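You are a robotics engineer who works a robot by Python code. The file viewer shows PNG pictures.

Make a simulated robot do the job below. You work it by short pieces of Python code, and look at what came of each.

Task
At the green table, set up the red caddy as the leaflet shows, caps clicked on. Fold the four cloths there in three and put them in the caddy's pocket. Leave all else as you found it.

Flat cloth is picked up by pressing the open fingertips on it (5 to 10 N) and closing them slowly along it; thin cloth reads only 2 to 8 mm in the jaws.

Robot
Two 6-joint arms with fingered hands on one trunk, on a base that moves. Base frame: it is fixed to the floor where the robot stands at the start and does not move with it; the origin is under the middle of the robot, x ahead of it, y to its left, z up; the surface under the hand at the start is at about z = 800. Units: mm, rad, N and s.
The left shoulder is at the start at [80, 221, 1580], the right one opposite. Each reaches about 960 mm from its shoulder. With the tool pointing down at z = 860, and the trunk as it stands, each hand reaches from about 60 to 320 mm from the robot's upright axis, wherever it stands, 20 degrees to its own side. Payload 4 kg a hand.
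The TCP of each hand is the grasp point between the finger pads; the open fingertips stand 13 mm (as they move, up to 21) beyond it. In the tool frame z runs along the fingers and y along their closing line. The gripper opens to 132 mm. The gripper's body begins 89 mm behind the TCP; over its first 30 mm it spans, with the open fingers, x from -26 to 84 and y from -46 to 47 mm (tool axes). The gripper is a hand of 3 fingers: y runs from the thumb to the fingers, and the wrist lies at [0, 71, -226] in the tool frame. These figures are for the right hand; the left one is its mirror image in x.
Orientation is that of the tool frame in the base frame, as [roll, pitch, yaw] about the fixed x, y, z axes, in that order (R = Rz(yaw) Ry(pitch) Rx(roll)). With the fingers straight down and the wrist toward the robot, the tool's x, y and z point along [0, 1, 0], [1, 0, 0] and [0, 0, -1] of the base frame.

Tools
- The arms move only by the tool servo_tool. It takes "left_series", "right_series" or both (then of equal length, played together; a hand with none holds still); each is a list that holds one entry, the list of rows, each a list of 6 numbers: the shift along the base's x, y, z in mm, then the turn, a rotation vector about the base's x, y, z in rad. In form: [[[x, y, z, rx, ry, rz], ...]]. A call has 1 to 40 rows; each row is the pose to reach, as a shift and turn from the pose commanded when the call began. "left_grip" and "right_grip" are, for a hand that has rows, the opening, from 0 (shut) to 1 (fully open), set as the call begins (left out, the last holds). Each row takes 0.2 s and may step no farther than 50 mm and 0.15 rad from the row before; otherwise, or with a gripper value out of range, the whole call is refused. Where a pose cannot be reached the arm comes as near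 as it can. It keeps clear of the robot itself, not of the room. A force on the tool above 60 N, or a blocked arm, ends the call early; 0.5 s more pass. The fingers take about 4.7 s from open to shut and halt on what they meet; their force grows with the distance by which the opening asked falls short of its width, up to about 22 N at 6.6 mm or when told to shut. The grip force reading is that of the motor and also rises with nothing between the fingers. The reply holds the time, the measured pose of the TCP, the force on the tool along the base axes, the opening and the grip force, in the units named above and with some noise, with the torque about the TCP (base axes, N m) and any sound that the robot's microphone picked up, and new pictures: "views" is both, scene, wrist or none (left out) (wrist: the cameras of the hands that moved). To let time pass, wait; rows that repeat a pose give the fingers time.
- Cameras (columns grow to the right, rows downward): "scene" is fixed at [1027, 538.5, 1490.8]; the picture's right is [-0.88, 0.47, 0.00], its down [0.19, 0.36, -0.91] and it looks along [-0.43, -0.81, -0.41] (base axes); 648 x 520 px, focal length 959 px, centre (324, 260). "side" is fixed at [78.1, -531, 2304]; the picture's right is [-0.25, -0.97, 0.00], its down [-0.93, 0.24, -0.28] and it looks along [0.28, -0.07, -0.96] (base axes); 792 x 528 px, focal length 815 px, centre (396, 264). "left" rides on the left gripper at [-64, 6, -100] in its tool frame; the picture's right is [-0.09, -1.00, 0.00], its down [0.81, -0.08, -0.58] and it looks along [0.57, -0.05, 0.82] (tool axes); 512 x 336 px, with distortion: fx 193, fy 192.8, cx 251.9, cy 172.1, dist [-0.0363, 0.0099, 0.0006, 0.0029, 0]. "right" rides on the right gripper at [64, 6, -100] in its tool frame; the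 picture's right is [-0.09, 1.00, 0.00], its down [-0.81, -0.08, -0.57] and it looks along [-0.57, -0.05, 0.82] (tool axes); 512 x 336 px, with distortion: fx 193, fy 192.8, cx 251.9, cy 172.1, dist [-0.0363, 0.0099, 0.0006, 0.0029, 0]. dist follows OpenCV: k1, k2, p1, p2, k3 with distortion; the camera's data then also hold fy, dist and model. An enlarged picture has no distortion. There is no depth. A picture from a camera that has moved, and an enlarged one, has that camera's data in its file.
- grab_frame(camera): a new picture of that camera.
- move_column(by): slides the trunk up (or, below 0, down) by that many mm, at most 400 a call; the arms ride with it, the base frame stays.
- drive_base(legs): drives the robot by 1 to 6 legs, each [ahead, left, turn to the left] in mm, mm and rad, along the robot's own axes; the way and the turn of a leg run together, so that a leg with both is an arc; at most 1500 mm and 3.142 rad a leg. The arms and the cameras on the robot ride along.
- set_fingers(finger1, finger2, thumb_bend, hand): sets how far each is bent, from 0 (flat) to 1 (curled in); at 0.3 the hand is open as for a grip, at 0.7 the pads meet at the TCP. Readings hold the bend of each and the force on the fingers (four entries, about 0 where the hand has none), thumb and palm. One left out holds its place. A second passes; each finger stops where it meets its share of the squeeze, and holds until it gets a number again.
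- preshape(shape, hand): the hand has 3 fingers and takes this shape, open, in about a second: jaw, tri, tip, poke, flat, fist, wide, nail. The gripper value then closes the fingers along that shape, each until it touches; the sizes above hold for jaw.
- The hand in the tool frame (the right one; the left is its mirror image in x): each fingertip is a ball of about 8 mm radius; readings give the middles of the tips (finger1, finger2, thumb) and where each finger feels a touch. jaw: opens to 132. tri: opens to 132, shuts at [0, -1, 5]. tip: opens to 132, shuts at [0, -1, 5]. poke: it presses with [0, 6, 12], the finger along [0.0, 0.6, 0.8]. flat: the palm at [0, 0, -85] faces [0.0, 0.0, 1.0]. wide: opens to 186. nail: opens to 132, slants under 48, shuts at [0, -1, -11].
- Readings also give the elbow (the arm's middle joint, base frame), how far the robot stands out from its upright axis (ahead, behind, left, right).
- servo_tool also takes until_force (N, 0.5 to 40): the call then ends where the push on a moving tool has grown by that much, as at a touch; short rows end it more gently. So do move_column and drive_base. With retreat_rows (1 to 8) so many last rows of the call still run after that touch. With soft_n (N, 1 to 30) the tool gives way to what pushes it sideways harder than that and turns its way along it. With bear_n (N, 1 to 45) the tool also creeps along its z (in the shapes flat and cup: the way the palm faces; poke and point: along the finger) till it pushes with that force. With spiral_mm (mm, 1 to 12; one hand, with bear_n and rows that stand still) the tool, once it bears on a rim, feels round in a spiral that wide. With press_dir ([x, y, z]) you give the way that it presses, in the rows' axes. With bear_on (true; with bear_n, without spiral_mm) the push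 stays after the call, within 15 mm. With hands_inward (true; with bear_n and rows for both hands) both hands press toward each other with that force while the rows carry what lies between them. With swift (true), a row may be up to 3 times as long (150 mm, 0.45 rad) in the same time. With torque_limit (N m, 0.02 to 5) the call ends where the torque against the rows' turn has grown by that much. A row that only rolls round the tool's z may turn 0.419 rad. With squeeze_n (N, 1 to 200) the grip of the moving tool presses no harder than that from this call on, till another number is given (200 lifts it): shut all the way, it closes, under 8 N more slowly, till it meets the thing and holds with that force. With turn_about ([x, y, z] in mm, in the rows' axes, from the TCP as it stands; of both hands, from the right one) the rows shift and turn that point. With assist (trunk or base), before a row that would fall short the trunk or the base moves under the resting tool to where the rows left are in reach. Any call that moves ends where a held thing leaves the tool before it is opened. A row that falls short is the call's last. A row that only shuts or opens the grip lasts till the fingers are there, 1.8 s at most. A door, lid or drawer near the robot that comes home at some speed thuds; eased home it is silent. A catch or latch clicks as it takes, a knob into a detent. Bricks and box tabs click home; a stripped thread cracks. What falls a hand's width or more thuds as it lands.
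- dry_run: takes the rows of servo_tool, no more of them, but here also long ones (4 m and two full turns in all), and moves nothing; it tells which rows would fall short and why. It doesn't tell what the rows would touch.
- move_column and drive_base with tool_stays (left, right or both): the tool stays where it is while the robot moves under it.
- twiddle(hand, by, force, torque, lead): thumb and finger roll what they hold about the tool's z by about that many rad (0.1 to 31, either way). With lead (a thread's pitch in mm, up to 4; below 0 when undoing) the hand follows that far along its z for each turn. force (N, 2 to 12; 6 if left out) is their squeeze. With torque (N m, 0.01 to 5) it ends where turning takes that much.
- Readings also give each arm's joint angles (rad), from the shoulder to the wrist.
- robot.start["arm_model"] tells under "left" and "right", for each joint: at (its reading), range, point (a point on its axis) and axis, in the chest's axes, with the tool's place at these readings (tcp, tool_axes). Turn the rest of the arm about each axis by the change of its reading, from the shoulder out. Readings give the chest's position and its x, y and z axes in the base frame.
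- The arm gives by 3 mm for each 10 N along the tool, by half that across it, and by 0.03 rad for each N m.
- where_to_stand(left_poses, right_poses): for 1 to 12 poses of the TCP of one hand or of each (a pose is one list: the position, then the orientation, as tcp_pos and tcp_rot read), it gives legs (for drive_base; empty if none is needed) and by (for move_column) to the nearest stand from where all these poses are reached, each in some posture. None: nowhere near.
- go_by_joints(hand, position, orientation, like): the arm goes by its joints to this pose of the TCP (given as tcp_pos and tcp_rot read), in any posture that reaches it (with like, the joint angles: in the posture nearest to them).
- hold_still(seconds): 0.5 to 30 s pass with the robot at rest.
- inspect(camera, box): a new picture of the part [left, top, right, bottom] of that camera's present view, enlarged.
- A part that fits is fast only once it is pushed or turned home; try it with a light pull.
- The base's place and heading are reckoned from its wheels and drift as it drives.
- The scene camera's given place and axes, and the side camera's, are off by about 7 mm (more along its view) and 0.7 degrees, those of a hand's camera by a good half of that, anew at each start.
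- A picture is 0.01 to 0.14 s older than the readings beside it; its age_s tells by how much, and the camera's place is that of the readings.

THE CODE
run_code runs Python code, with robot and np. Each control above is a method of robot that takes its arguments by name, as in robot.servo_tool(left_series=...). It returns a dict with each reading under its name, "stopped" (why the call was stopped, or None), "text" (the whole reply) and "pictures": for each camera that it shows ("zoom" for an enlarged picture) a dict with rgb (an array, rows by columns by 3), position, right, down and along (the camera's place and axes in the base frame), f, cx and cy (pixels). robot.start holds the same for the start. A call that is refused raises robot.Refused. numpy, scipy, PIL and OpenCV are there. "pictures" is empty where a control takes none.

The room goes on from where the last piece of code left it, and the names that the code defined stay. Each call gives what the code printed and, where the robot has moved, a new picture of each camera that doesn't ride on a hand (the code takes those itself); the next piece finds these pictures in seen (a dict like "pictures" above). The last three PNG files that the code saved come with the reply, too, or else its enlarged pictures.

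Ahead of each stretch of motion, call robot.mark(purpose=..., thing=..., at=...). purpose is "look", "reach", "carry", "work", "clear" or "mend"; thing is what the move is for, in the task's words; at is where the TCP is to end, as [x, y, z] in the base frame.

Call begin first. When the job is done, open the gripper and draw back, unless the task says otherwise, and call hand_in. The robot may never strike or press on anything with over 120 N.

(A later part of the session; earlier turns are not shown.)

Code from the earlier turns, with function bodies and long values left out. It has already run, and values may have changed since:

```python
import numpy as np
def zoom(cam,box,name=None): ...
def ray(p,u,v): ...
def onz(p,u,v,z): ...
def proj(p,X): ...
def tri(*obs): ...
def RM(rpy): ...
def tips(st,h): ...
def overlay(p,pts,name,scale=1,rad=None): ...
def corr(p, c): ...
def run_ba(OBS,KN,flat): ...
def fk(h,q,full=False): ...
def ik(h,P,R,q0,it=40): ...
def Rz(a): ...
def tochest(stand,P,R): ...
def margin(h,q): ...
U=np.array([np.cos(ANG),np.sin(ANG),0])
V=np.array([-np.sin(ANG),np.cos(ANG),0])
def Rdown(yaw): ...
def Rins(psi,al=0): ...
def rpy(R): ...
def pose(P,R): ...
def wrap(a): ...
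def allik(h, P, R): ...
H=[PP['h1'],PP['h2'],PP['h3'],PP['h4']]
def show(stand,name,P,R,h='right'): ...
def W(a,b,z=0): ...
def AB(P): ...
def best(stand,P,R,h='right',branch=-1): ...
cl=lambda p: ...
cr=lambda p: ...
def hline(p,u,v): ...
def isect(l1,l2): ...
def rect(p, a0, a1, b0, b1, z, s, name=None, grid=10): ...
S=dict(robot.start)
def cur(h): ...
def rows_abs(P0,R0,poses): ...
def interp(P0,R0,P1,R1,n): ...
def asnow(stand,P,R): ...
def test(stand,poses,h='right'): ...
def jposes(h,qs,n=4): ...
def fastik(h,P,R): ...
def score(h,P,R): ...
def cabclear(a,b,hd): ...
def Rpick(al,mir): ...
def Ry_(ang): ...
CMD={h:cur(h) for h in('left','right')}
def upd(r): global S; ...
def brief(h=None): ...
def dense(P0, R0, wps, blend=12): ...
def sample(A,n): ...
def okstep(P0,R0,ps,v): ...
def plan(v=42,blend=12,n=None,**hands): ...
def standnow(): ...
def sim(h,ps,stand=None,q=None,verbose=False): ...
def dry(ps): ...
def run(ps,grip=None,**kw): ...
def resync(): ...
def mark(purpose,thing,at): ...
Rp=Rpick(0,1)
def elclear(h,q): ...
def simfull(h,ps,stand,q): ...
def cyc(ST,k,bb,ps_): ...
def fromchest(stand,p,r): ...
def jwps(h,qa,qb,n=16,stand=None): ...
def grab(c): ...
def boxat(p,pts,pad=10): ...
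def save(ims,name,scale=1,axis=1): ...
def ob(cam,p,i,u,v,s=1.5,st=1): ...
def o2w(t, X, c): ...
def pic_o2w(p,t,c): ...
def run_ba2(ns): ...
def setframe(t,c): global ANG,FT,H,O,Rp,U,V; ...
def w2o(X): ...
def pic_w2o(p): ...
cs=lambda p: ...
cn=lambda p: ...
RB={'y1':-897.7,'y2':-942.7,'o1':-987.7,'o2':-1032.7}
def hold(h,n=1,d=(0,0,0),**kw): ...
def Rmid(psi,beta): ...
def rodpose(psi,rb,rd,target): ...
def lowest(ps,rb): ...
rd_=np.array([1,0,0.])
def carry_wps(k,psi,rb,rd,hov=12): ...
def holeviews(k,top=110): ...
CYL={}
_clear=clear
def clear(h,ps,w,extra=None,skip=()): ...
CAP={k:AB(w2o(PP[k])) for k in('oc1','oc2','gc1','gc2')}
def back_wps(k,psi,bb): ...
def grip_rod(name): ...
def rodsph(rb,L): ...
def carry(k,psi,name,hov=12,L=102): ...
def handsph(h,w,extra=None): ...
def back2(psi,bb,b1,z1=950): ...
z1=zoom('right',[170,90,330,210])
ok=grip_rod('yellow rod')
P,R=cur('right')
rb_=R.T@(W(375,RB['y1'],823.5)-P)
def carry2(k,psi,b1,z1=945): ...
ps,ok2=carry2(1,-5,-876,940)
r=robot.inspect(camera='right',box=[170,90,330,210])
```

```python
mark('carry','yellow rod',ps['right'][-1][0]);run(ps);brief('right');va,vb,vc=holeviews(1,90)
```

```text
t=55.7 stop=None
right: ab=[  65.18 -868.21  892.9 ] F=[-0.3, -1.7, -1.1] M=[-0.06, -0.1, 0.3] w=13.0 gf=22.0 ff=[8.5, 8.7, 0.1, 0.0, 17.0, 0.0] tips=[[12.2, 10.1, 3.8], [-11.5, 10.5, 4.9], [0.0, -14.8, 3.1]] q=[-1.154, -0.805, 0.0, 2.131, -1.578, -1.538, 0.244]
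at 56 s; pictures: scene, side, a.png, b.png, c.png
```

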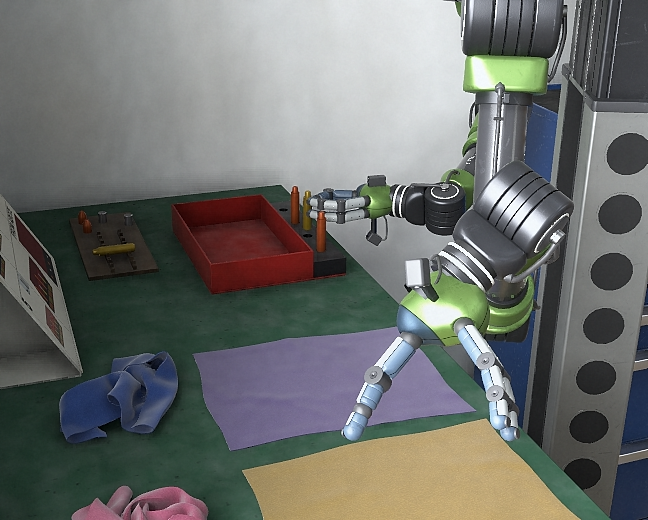

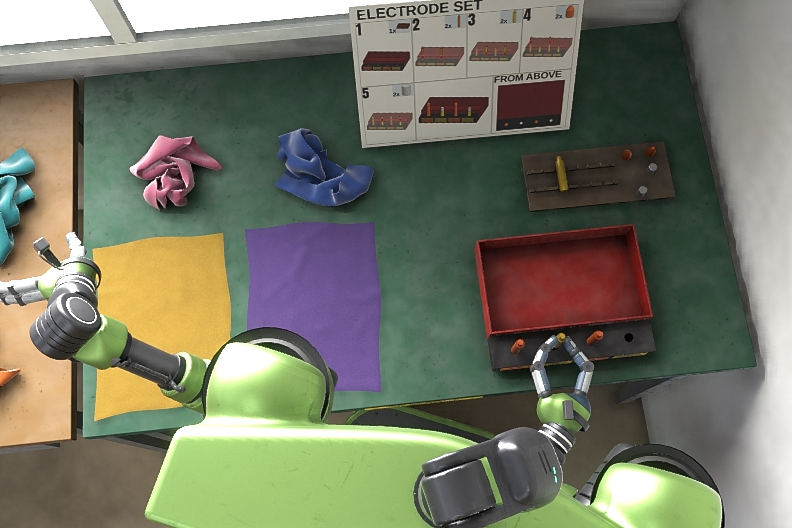

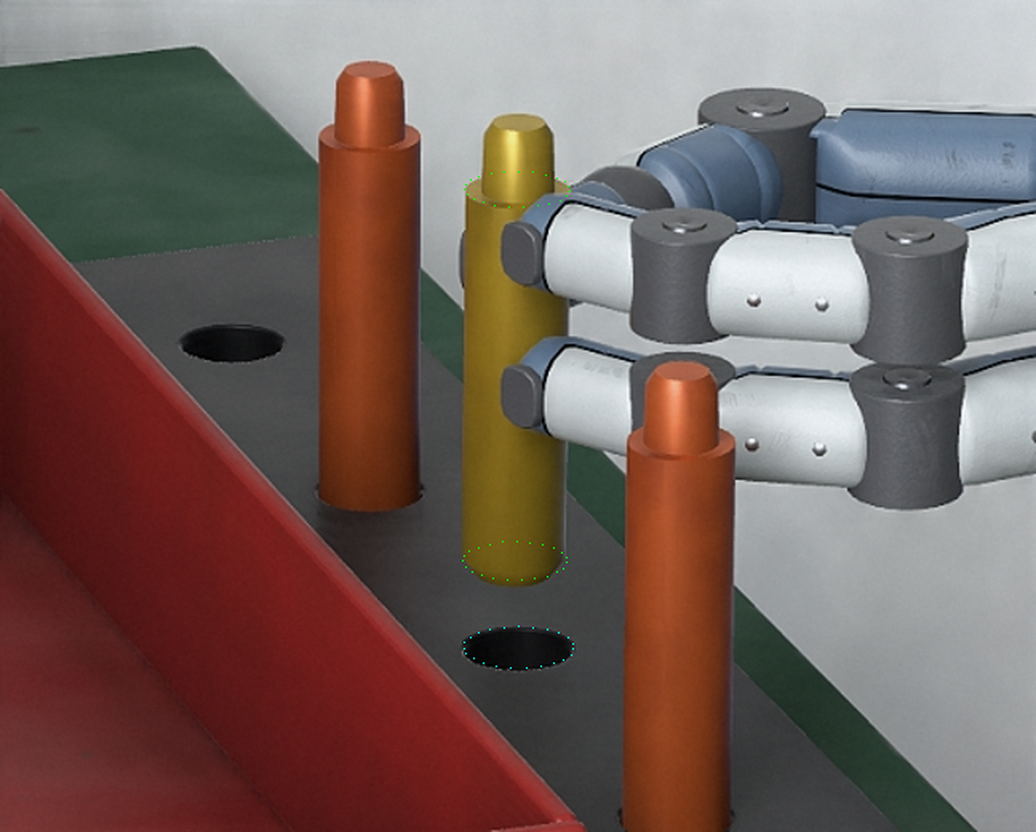

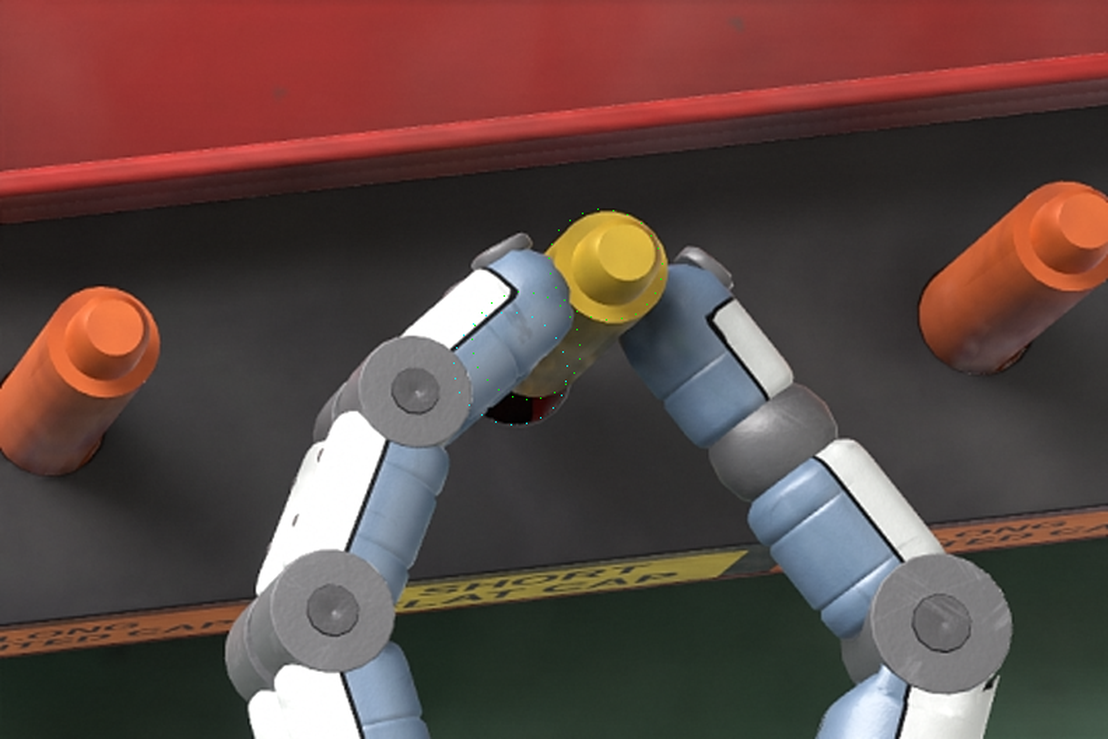

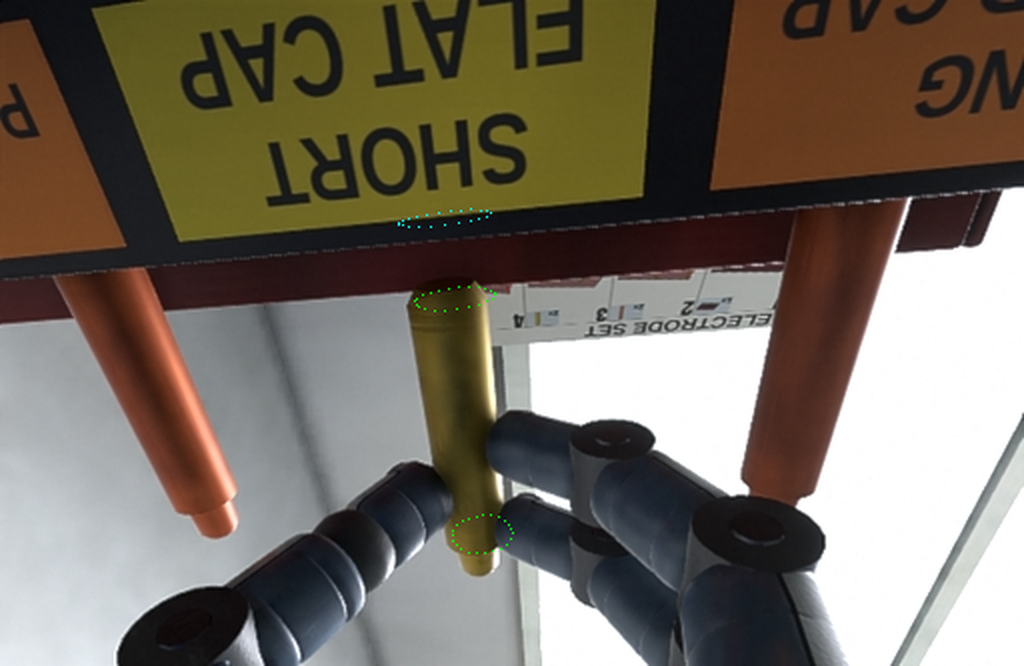

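```python
P,R=CMD['right'];P=P-.7*U;dz=cur('right')[0][2]-859
mark('carry','yellow rod',P+[0,0,-dz])
run({'right':[(P+[0,0,-d],R) for d in np.linspace(0,dz,9)[1:]]},until_force=6);brief('right')
if not S['stopped']:
    mark('clear','yellow rod',CMD['right'][0]+[0,0,1])
    hold('right',1,(0,0,0.5),grip={'right':26/132});brief('right')
z2=zoom('scene',[260,170,368,257]);save([z2],'a.png',1.6)
```

```text
t=57.9 stop=None
right: ab=[  64.39 -868.33  859.3 ] F=[0.0, -1.4, -0.9] M=[-0.05, -0.07, 0.25] w=13.0 gf=21.7 ff=[8.6, 8.7, 0.0, 0.0, 17.1, 0.0] tips=[[12.2, 10.1, 3.8], [-11.5, 10.5, 4.9], [0.0, -14.8, 3.1]] q=[-1.161, -0.77, 0.0, 2.018, -1.578, -1.545, 0.323]
t=59.2 stop=None
right: ab=[  64.47 -867.51  859.8 ] F=[-0.3, -1.7, 0.2] M=[-0.04, -0.05, 0.29] w=25.2 gf=0.0 ff=[0.0, 0.1, 0.0, 0.0, 0.1, 0.1] tips=[[11.7, 21.3, 6.4], [-11.6, 19.6, 5.5], [-0.3, -22.4, 4.5]] q=[-1.166, -0.768, 0.0, 2.018, -1.576, -1.55, 0.321]
at 59 s; pictures: scene, side, a.png
```

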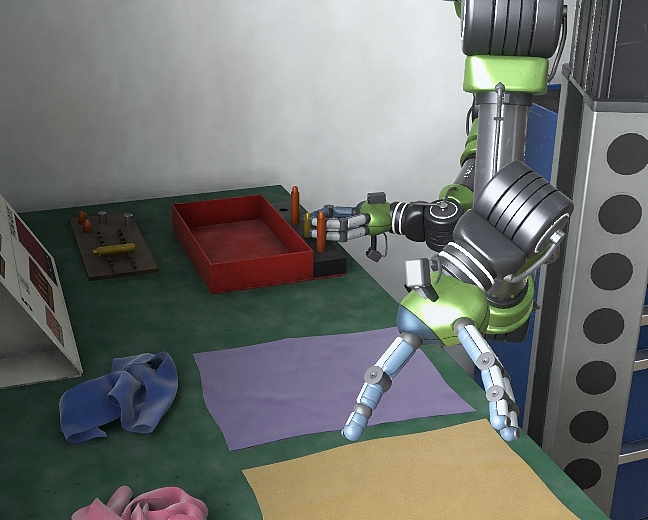

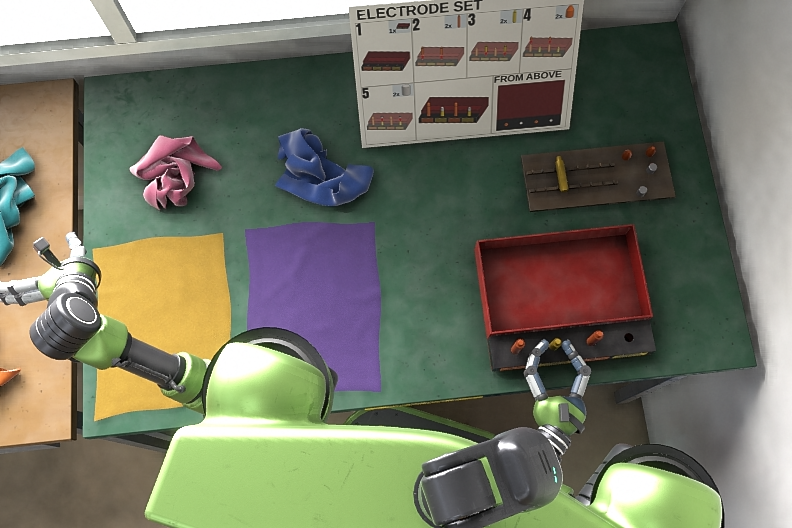

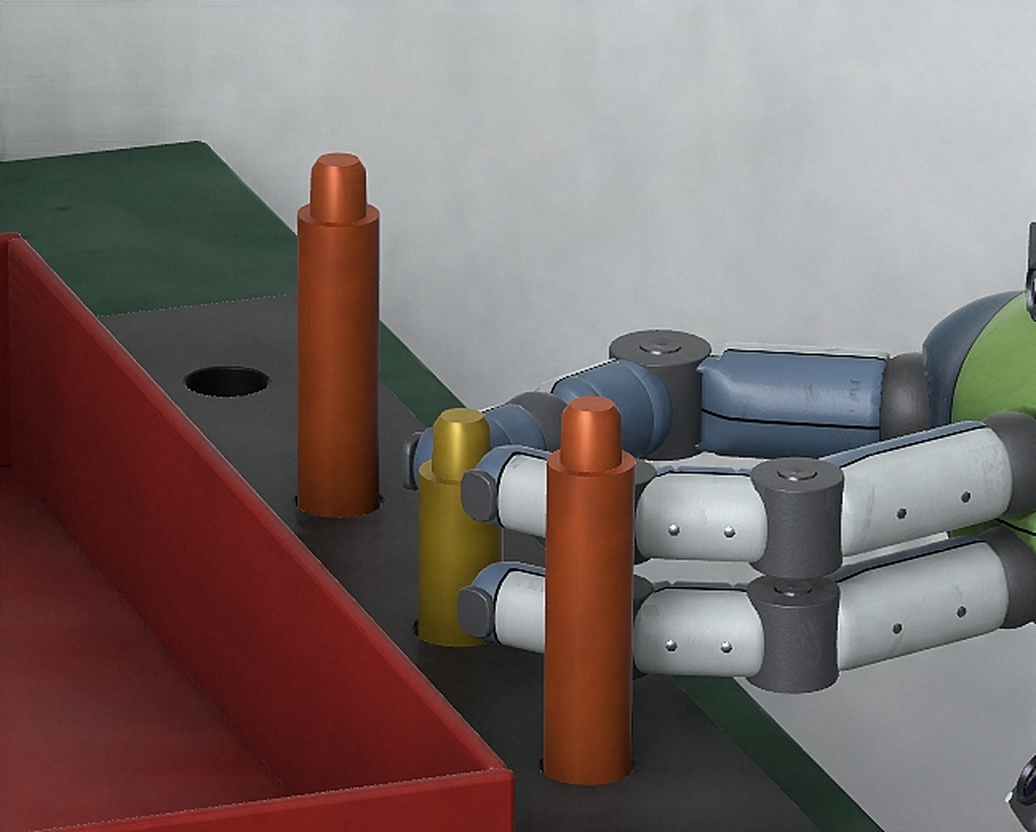

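```python
CYL['r2']=(*AB(H[1])[:2],879,8)
def back3(psi,bb,b1,b2,z1=950):
    P,R=CMD['right'];g=W(421,bb+.6,831.0)
    return [(np.r_[P[:2],z1-10],R),(W(130,b1,z1),Rmid(psi*.7,66)),(W(290,b2,920),Rmid(psi*.25,25)),(g+[0,0,42],Rp),(g,Rp)]
for b1,b2 in ((-875,-895),(-880,-900),(-878,-910)):
    ps=plan(right=back3(-5,RB['y2'],b1,b2),v=32,blend=12)
    s_=sim('right',ps['right']);c_=clear('right',ps['right'],28);print(b1,len(ps['right']),s_,dry(ps).split('\n')[0],c_)
    print('   later',_clear('right',ps['right'][3:],28))
keep=dict(CMD)
CMD['right']=(W(421,RB['y2'],831),Rp);q=best(standnow(),*CMD['right'])[1]
for psi,b1,z1 in [(-20,-1025,935),(-20,-1035,935),(-17,-1030,935),(-20,-1030,950)]:
    Pe,Re=rodpose(psi,rb_,rd_,H[3]+[0,0,12]);P,R=CMD['right']
    w=[(P+[0,0,40],R),(W(330,-985,905),Rmid(psi*.3,22)),(W(170,b1,z1),Rmid(psi*.75,62)),(np.r_[Pe[:2],z1-15],Re),(Pe,Re),(Pe-[0,0,33],Re)]
    p2=plan(right=w,v=30,blend=14)
    print(psi,b1,z1,simfull('right',p2['right'],standnow(),q),clear('right',p2['right'],13))
CMD.update(keep)
```

```text
-875 22 {'worst': (np.float64(0.06), 7, array([-0.67, -0.6 ,  0.  ,  2.5 , -1.07, -1.25, -0.8 ])), 'err': np.float64(0.0), 'jump': np.float64(0.26), 'q': array([-0.34,  0.78,  0.  ,  0.89, -0.7 , -1.61, -1.68])} every row is in reach {'table': (17, 21.75, 18), 'block': (4, 0.0, 15), 'wN': (20, 0.0, 18), 'tray': (10, 21.75, 18), 'r1': (17, 0.0, 15), 'r2': (3, 0.0, 38)}
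   later {'table': (17, 18, 18), 'tray': (10, 18, 18), 'r1': (23, 0, 15)}
-880 22 {'worst': (np.float64(0.06), 7, array([-0.64, -0.61,  0.  ,  2.51, -1.06, -1.22, -0.8 ])), 'err': np.float64(0.0), 'jump': np.float64(0.26), 'q': array([-0.34,  0.78,  0.  ,  0.89, -0.7 , -1.61, -1.68])} every row is in reach {'table': (17, 21.75, 18), 'block': (4, 0.0, 15), 'wN': (20, 0.0, 18), 'tray': (10, 21.75, 18), 'r1': (17, 0.0, 15), 'r2': (3, 0.0, 38)}
   later {'table': (17, 18, 18), 'tray': (10, 18, 18), 'r1': (24, 0, 15)}
-878 22 {'worst': (np.float64(0.06), 7, array([-0.65, -0.61,  0.  ,  2.51, -1.06, -1.23, -0.8 ])), 'err': np.float64(0.0), 'jump': np.float64(0.26), 'q': array([-0.34,  0.78,  0.  ,  0.89, -0.7 , -1.61, -1.68])} every row is in reach {'table': (17, 21.75, 18), 'block': (4, 0.0, 15), 'wN': (20, 0.0, 18), 'tray': (10, 21.75, 18), 'r1': (17, 0.0, 15), 'r2': (3, 0.0, 38)}
   later {'table': (17, 18, 18), 'tray': (10, 18, 18), 'r1': (23, 0, 15)}
-20 -1025 935 (0.19, 41, 0.0, 0.31, array([-0.09, -0.73,  0.  ,  2.  , -1.88, -0.78,  0.42])) {'table': (11, 19.75, 0), 'block': (1, 20.75, 15), 'wN': (15, 20.0, 18), 'tray': (13, 0.0, 18), 'r3': (2, 17.0, 12)}
-20 -1035 935 (0.2, 37, 0.0, 0.32, array([-0.09, -0.73,  0.  ,  2.  , -1.88, -0.78,  0.42])) {'table': (11, 19.75, 0), 'block': (1, 20.75, 15), 'wN': (15, 20.0, 18), 'tray': (13, 0.0, 18), 'r3': (4, 17.0, 12)}
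-17 -1030 935 (0.19, 23, 0.0, 0.37, array([ 0.05, -0.74,  0.  ,  2.01, -2.01, -0.62,  0.53])) {'table': (13, 20.0, 0), 'block': (1, 20.75, 15), 'wN': (16, 19.75, 18), 'tray': (13, 0.0, 18), 'r3': (6, 16.75, 12)}
-20 -1030 950 (0.16, 38, 0.0, 0.31, array([-0.09, -0.73,  0.  ,  2.  , -1.88, -0.78,  0.42])) {'table': (11, 20.75, 0), 'block': (1, 21.75, 15), 'wN': (15, 21.0, 18), 'tray': (13, 0.0, 18), 'r3': (12, 18.25, 12)}
at 59 s; pictures: scene, side
```

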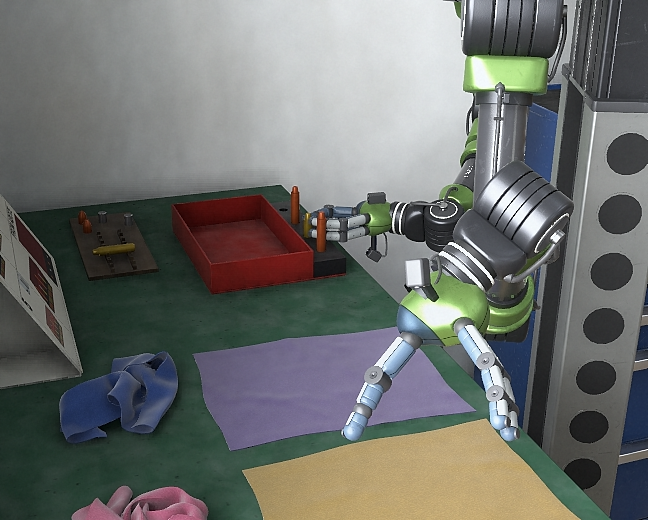

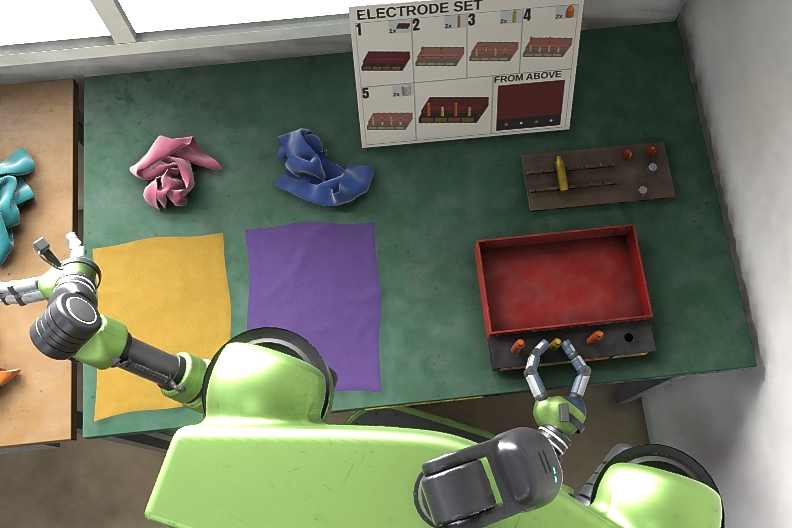

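```python
ps=plan(right=back3(-5,RB['y2'],-878,-900,946),v=32,blend=12)
mark('reach','yellow rod',ps['right'][-1][0]);run(ps);brief('right')
assert not S['stopped'] and np.linalg.norm(AB(S['right_tcp_pos'])-[421.3,RB['y2']+.9,830.7])<1.5
grip_rod('yellow rod')
z1=zoom('right',[170,90,330,210]);save([z1],'a.png',2)
ok=10.5<S['right_gripper_width']<15.5 and min(np.array(S['right_finger forces'])[[0,1,4]])>4
P,R=cur('right');rb_=R.T@(W(375,RB['y2'],823.5)-P);rb_[1]=-1.6;rb_[2]=8.0;print(rb_)
psi,b1,z1=-20,-1032,955
Pe,Re=rodpose(psi,rb_,rd_,H[3]+[0,0,12]);P,R=CMD['right']
w=[(P+[0,0,40],R),(W(330,-985,908),Rmid(psi*.3,22)),(W(170,b1,z1),Rmid(psi*.75,62)),(np.r_[Pe[:2],z1-12],Re),(Pe,Re)]
ps=plan(right=w,v=30,blend=14)
s_=sim('right',ps['right']);c_=clear('right',ps['right'],13,rodsph(rb_,74));print(len(ps['right']),s_,dry(ps).split('\n')[0],c_)
if ok and s_['err']<.002 and min(v[0] for v in c_.values())>=8:
    mark('carry','yellow rod',ps['right'][-1][0]);run(ps);brief('right');va,vb,vc=holeviews(3,90)
```

```text
t=64.7 stop=None
right: ab=[ 421.58 -941.62  829.8 ] F=[0.0, -0.2, 0.0] M=[0.04, 0.0, 0.0] w=24.6 gf=0.1 ff=[0.1, 0.0, 0.0, 0.0, 0.1, 0.0] tips=[[11.7, 21.3, 6.4], [-11.8, 21.0, 5.9], [-0.3, -22.4, 4.5]] q=[-0.339, 0.768, 0.0, 0.916, -0.695, -1.616, -1.686]
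t=66.0 stop=None
right: ab=[ 421.66 -942.21  831.1 ] F=[0.2, -0.7, 0.2] M=[0.02, -0.04, 0.01] w=12.2 gf=15.4 ff=[7.3, 7.5, 0.1, 0.1, 14.6, 0.1] tips=[[11.8, 10.7, 4.9], [-12.4, 10.9, 4.7], [0.5, -15.7, 2.6]] q=[-0.337, 0.768, 0.0, 0.92, -0.695, -1.618, -1.688]
[[11.1, 5.7, 6.0], [-10.9, 6.7, 6.9], [0.2, -9.6, 5.6]]
[46.68 -1.6   8.  ]
21 {'worst': (np.float64(0.15), 14, array([-0.04, -0.53,  0.  ,  2.42, -0.88, -0.88, -0.94])), 'err': np.float64(0.0), 'jump': np.float64(0.31), 'q': array([-0.09, -0.76,  0.  ,  2.12, -1.8 , -0.77,  0.31])} every row is in reach {'table': (18, 0.0, 39), 'block': (9, 20.75, 39), 'wN': (18, 20.0, 39), 'wF': (23, 6.0, 39), 'tray': (10, 0.0, 39), 'r3': (12, 19.25, 13)}
t=71.4 stop=None
right: ab=[   65.81 -1006.46   892.9 ] F=[0.3, -1.2, -0.7] M=[-0.03, -0.03, 0.14] w=11.6 gf=22.4 ff=[9.3, 8.7, 0.0, 0.0, 17.9, 0.0] tips=[[11.5, 9.8, 5.0], [-12.4, 10.9, 4.7], [0.5, -15.7, 2.6]] q=[-0.068, -0.763, 0.0, 2.117, -1.819, -0.742, 0.328]
at 71 s; pictures: scene, side, a.png, b.png, c.png
```

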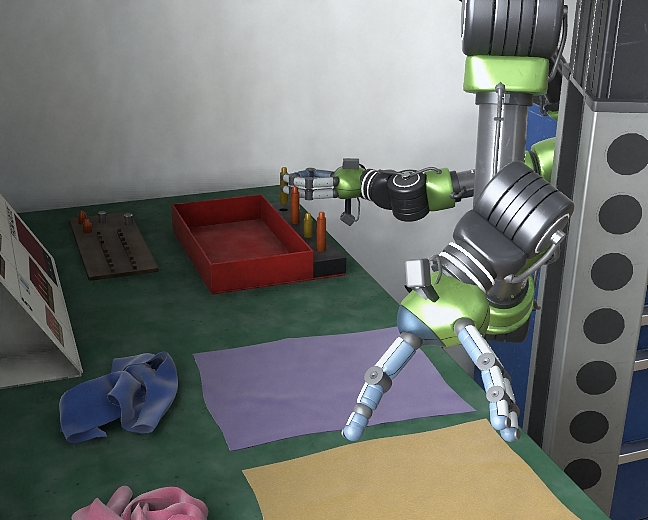

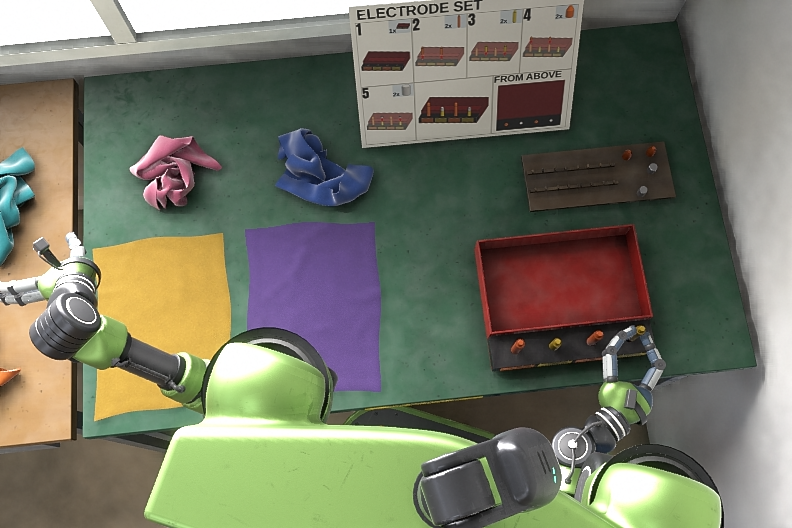

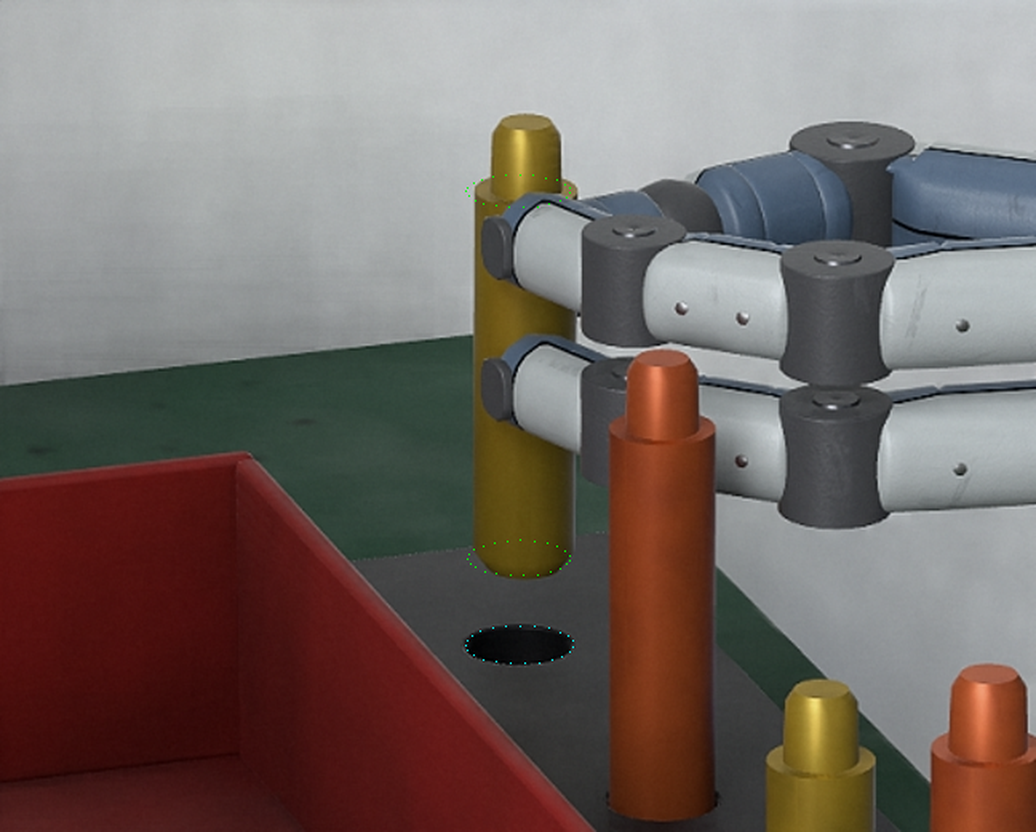

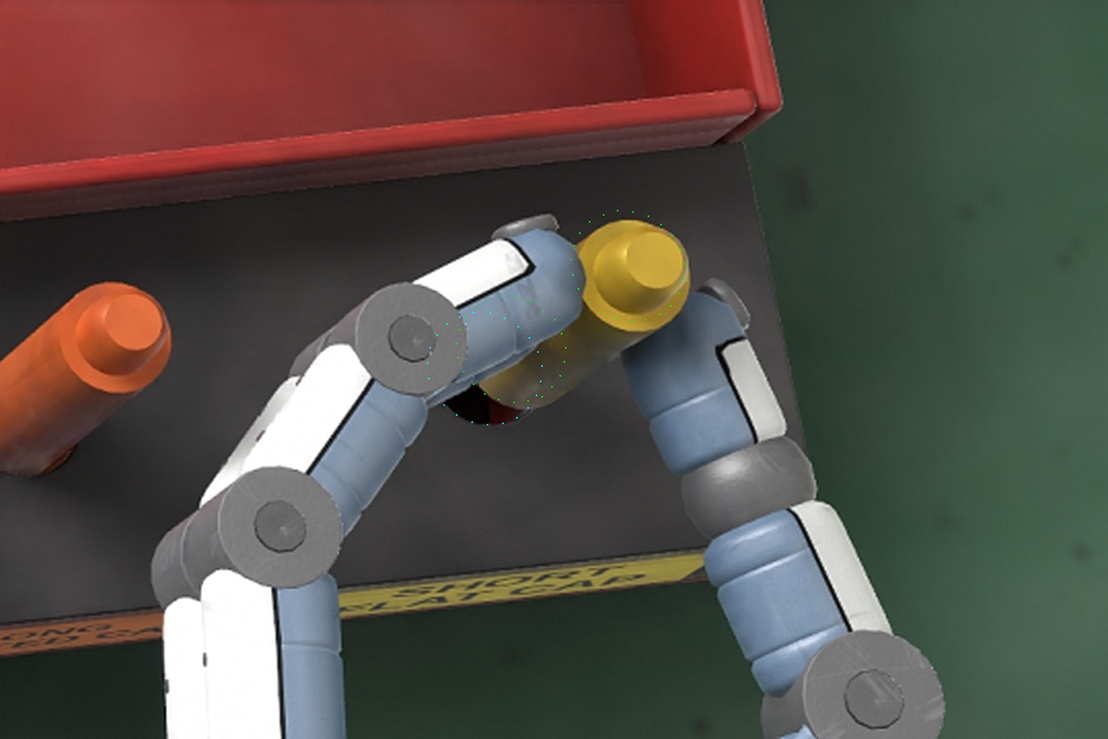

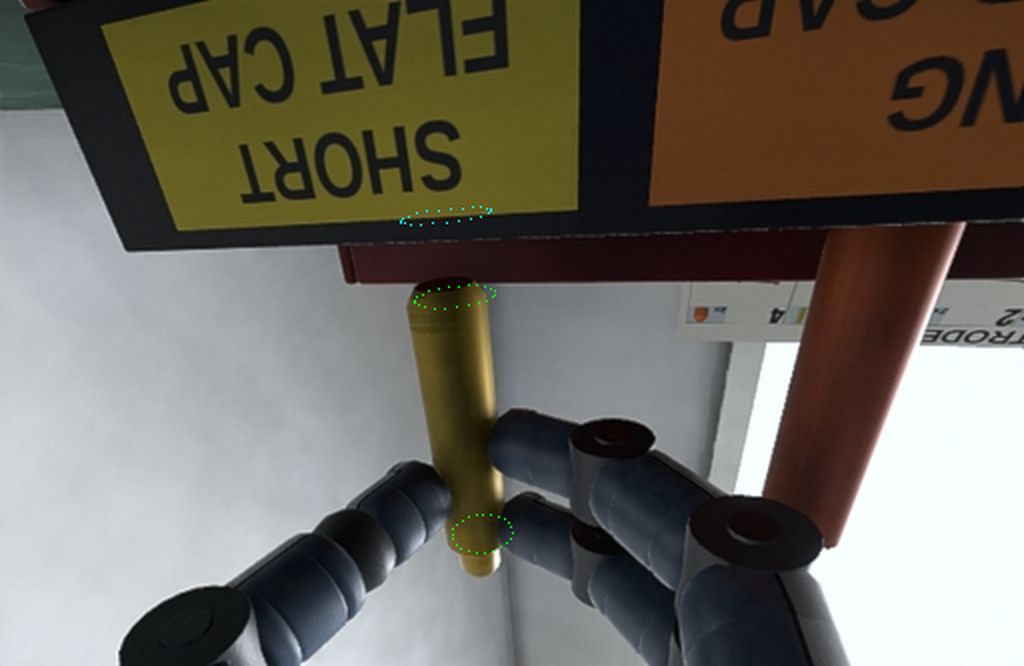

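```python
P,R=CMD['right'];P=P+.7*U+.5*V;dz=cur('right')[0][2]-859
mark('carry','yellow rod',P+[0,0,-dz])
run({'right':[(P+[0,0,-d],R) for d in np.linspace(0,dz,9)[1:]]},until_force=6);brief('right')
if not S['stopped']:
    mark('clear','yellow rod',CMD['right'][0]+[0,0,1])
    hold('right',1,(0,0,0.5),grip={'right':24/132});brief('right')
z2=zoom('scene',[250,165,358,252]);z3=zoom('side',[500,300,660,400]);save([z2],'a.png',1.6);save([z3],'b.png',1.5)
```

```text
t=73.4 stop=None
right: ab=[   67.26 -1006.05   859.2 ] F=[0.1, -1.5, -0.6] M=[-0.03, -0.01, 0.18] w=11.6 gf=21.8 ff=[9.3, 8.5, 0.0, 0.1, 17.9, 0.1] tips=[[11.5, 9.8, 5.0], [-12.4, 10.9, 4.7], [0.5, -15.7, 2.6]] q=[-0.077, -0.726, 0.0, 2.0, -1.895, -0.773, 0.438]
t=74.6 stop=None
right: ab=[   66.94 -1005.9    859.3 ] F=[0.2, -1.3, 0.3] M=[-0.03, -0.02, 0.14] w=22.9 gf=0.0 ff=[0.0, 0.0, 0.1, 0.1, 0.1, 0.0] tips=[[12.0, 19.6, 5.5], [-12.5, 20.5, 5.2], [0.7, -21.2, 3.7]] q=[-0.077, -0.726, 0.0, 2.0, -1.894, -0.773, 0.436]
at 75 s; pictures: scene, side, a.png, b.png
```

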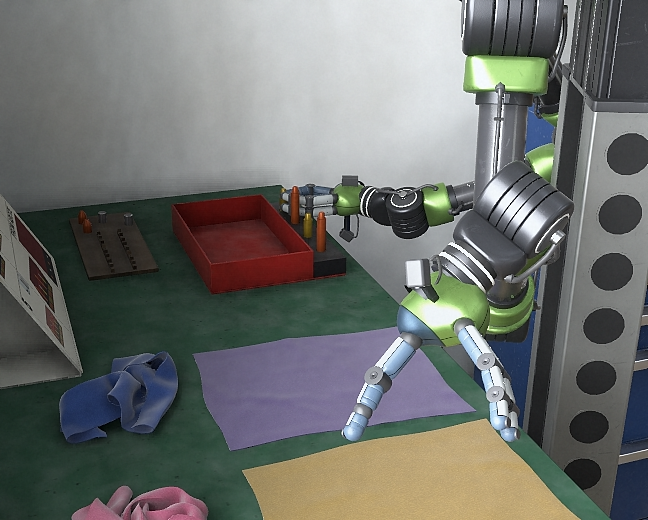

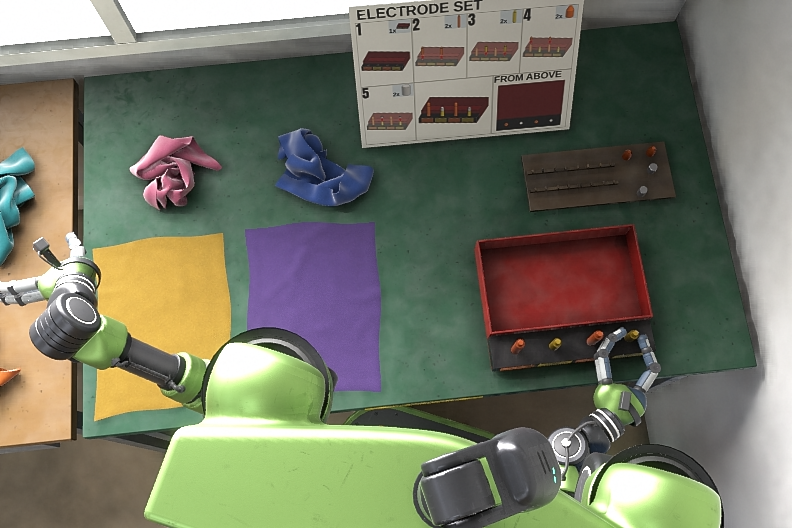

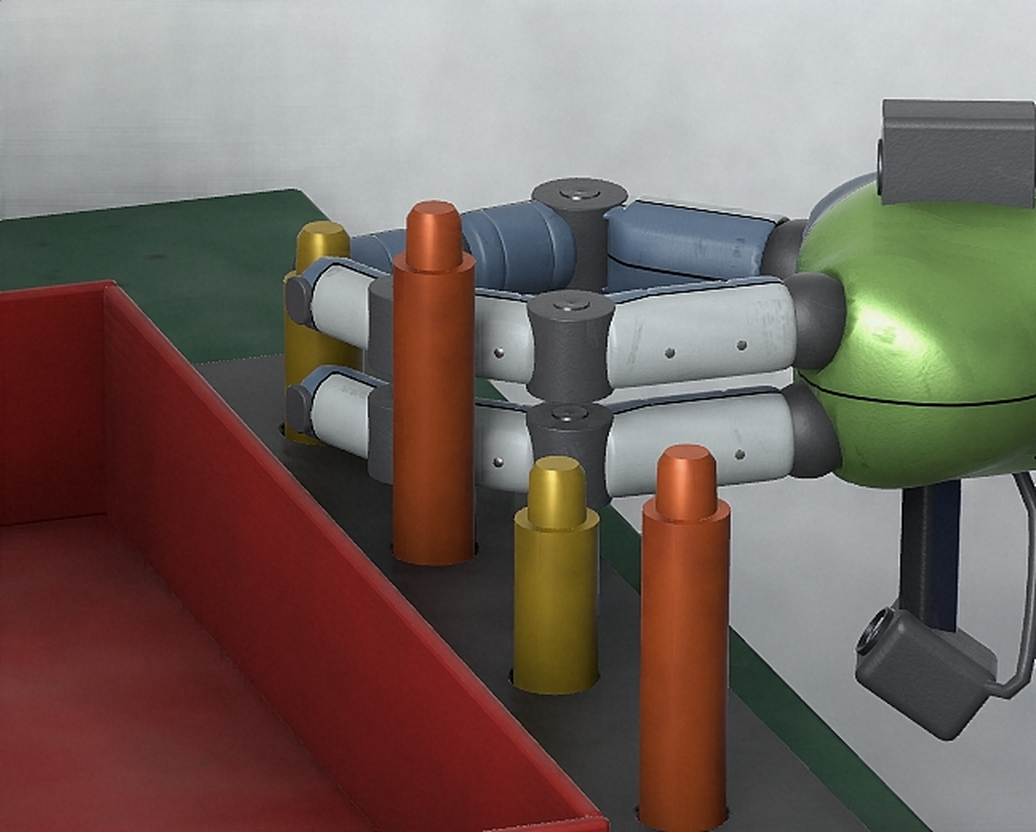

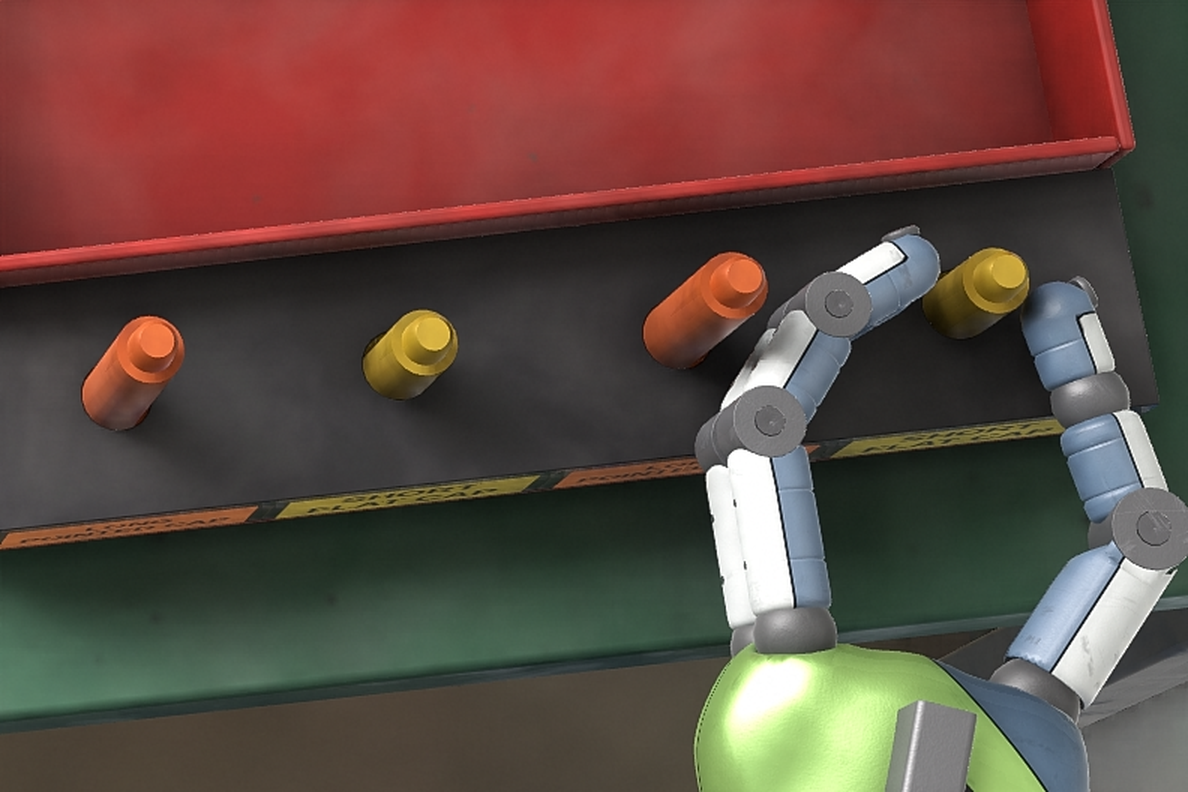

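```python
NUB=[]
for a,b in [((687,453),(156,342)),((558,464),(432,333)),((433,207),(744,275)),((322,229),(1005,269))]:
    X,e=tri((cn(z2),a[0]/1.6,a[1]/1.6),(cs(z3),b[0]/1.5,b[1]/1.5));NUB.append(X);print(AB(X),e)
CYL['r4']=(*AB(H[3])[:2],879,8)
sn=standnow()
for k,c in CAP.items():
    print(k,c)
    for an in range(60,200,15):
        P=W(c[0],c[1],822);sk=[k]+(['oc1'] if k!='oc1' else [])+(['oc2'] if k[0]=='g' else [])+(['gc1'] if k=='gc2' else [])
        cl_=_clear('right',[(P,Ry_(an))],26,skip=sk+['tray','table'])
        zs=[z for z in range(1180,1500,10) if min(score('right',*tochest((*sn[:3],z),P+[0,0,dz],Ry_(an))) for dz in (0,35))>.1]
        print('   ',an,{a:b[0] for a,b in cl_.items()},(zs[0],zs[-1]) if zs else None)
for k in range(4):
    print('rod',k+1)
    for an in range(60,260,15):
        P=np.r_[NUB[k][:2],NUB[k][2]+3]
        zs=[z for z in range(1250,1580,10) if min(score('right',*tochest((*sn[:3],z),P+[0,0,dz],Ry_(an))) for dz in (0,28))>.08]
        print('   ',an,(zs[0],zs[-1],len(zs)) if zs else None,end='')
    print()
```

```text
[  71.82 -800.04  905.5 ] [0.2, 0.2]
[  71.65 -871.01  877.7 ] [0.1, 0.1]
[  73.05 -940.33  906.  ] [0.0, 0.0]
[   73.   -1010.77   877.9 ] [0.0, 0.0]
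oc1 [  440.01 -1079.53   833.71]
    60 {'oc2': 9, 'gc2': 8} None
    75 {'oc2': 3, 'gc2': 12} (1180, 1190)
    90 {'oc2': 0, 'gc2': 18} (1180, 1260)
    105 {'oc2': 0, 'gc2': 26} (1180, 1310)
    120 {'oc2': 6} (1180, 1340)
    135 {'oc2': 13} (1180, 1360)
    150 {'oc2': 21, 'gc2': 26} (1180, 1370)
    165 {'oc2': 29, 'gc1': 27, 'gc2': 20} (1180, 1380)
    180 {'oc2': 26, 'gc1': 27, 'gc2': 11} (1180, 1370)
    195 {'oc2': 20, 'gc1': 28, 'gc2': 4} (1180, 1350)
oc2 [  443.06 -1128.52   833.43]
    60 {'gc2': 19} None
    75 {'gc2': 17} None
    90 {'gc2': 11} (1180, 1200)
    105 {'gc2': 6} (1180, 1260)
    120 {'gc2': 0} (1180, 1300)
    135 {'gc2': -7} (1180, 1320)
    150 {'gc2': -9} (1180, 1330)
    165 {'gc2': -5} (1180, 1330)
    180 {'gc2': -7} (1180, 1320)
    195 {'gc2': -9} (1180, 1290)
gc1 [  359.41 -1094.08   828.12]
    60 {'gc2': 29} (1260, 1350)
    75 {} (1190, 1390)
    90 {'gc2': 27} (1180, 1420)
    105 {'gc2': 19} (1180, 1440)
    120 {'gc2': 12} (1180, 1460)
    135 {'gc2': 7} (1180, 1480)
    150 {'gc2': 6} (1180, 1480)
    165 {'gc2': 8} (1180, 1480)
    180 {'gc2': 14} (1180, 1470)
    195 {'gc2': 21} (1180, 1460)
gc2 [  405.1  -1122.41   828.18]
    60 {} (1180, 1200)
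    75 {} (1180, 1270)
    90 {} (1180, 1320)
    105 {} (1180, 1350)
    120 {} (1180, 1380)
    135 {} (1180, 1400)
    150 {} (1180, 1400)
    165 {} (1180, 1400)
    180 {} (1180, 1390)
    195 {} (1180, 1370)
rod 1
    60 None    75 None    90 (1520, 1570, 6)    105 (1450, 1570, 13)    120 (1380, 1570, 20)    135 (1340, 1570, 24)    150 (1360, 1570, 22)    165 (1380, 1570, 20)    180 (1380, 1570, 20)    195 (1380, 1570, 20)    210 (1370, 1570, 21)    225 (1360, 1570, 22)    240 (1340, 1570, 24)    255 (1390, 1570, 19)
rod 2
    60 (1560, 1570, 2)    75 (1500, 1570, 8)    90 (1420, 1570, 16)    105 (1360, 1570, 22)    120 (1310, 1570, 27)    135 (1330, 1570, 25)    150 (1350, 1570, 23)    165 (1350, 1570, 23)    180 (1350, 1570, 23)    195 (1350, 1570, 23)    210 (1330, 1570, 25)    225 (1310, 1570, 27)    240 (1360, 1570, 22)    255 (1420, 1570, 16)
rod 3
    60 (1530, 1570, 5)    75 (1460, 1570, 12)    90 (1390, 1570, 19)    105 (1340, 1570, 24)    120 (1340, 1570, 24)    135 (1350, 1570, 23)    150 (1360, 1570, 22)    165 (1360, 1570, 22)    180 (1360, 1570, 22)    195 (1340, 1570, 24)    210 (1320, 1570, 26)    225 (1370, 1570, 21)    240 (1440, 1570, 14)    255 (1510, 1570, 7)
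rod 4
    60 (1440, 1570, 14)    75 (1370, 1570, 21)    90 (1310, 1570, 27)    105 (1270, 1570, 31)    120 (1270, 1570, 31)    135 (1290, 1570, 29)    150 (1290, 1570, 29)    165 (1280, 1570, 30)    180 (1260, 1570, 32)    195 (1280, 1570, 30)    210 (1330, 1570, 25)    225 (1390, 1570, 19)    240 (1460, 1570, 12)    255 (1530, 1570, 5)
at 75 s; pictures: none, as the robot has not moved
```

```python
c=CAP['oc2']
for an in (100,105,110,115,120,125):
    R=Ry_(an);P=W(c[0],c[1],822.5)-2.8*R[:,1]
    zs=[z for z in range(1180,1500,5) if min(score('right',*tochest((*sn[:3],z),P+[0,0,dz],R)) for dz in (0,35))>.05]
    print(an,_clear('right',[(P,R)],22,skip=['oc2','tray','table']),zs[-1] if zs else None)
cz=zoom('scene',[62,196,170,283]);cs_=zoom('side',[600,130,700,215])
save([cz],'a.png',1.6);rect(cs(cs_),340,465,-1150,-1060,828,7,'b.png');
```

```text
100 {'oc1': (0, 0, 25), 'gc2': (7, 0, 17)} 1255
105 {'oc1': (0, 0, 25), 'gc2': (5, 0, 17)} 1270
110 {'oc1': (-2, 0, 25), 'gc2': (3, 0, 17)} 1285
115 {'oc1': (-2, 0, 25), 'gc2': (1, 0, 17)} 1295
120 {'oc1': (-2, 0, 25), 'gc2': (0, 0, 16)} 1305
125 {'oc1': (-1, 0, 25), 'gc2': (-2, 0, 16)} 1315
at 75 s; pictures: a.png, b.png
```

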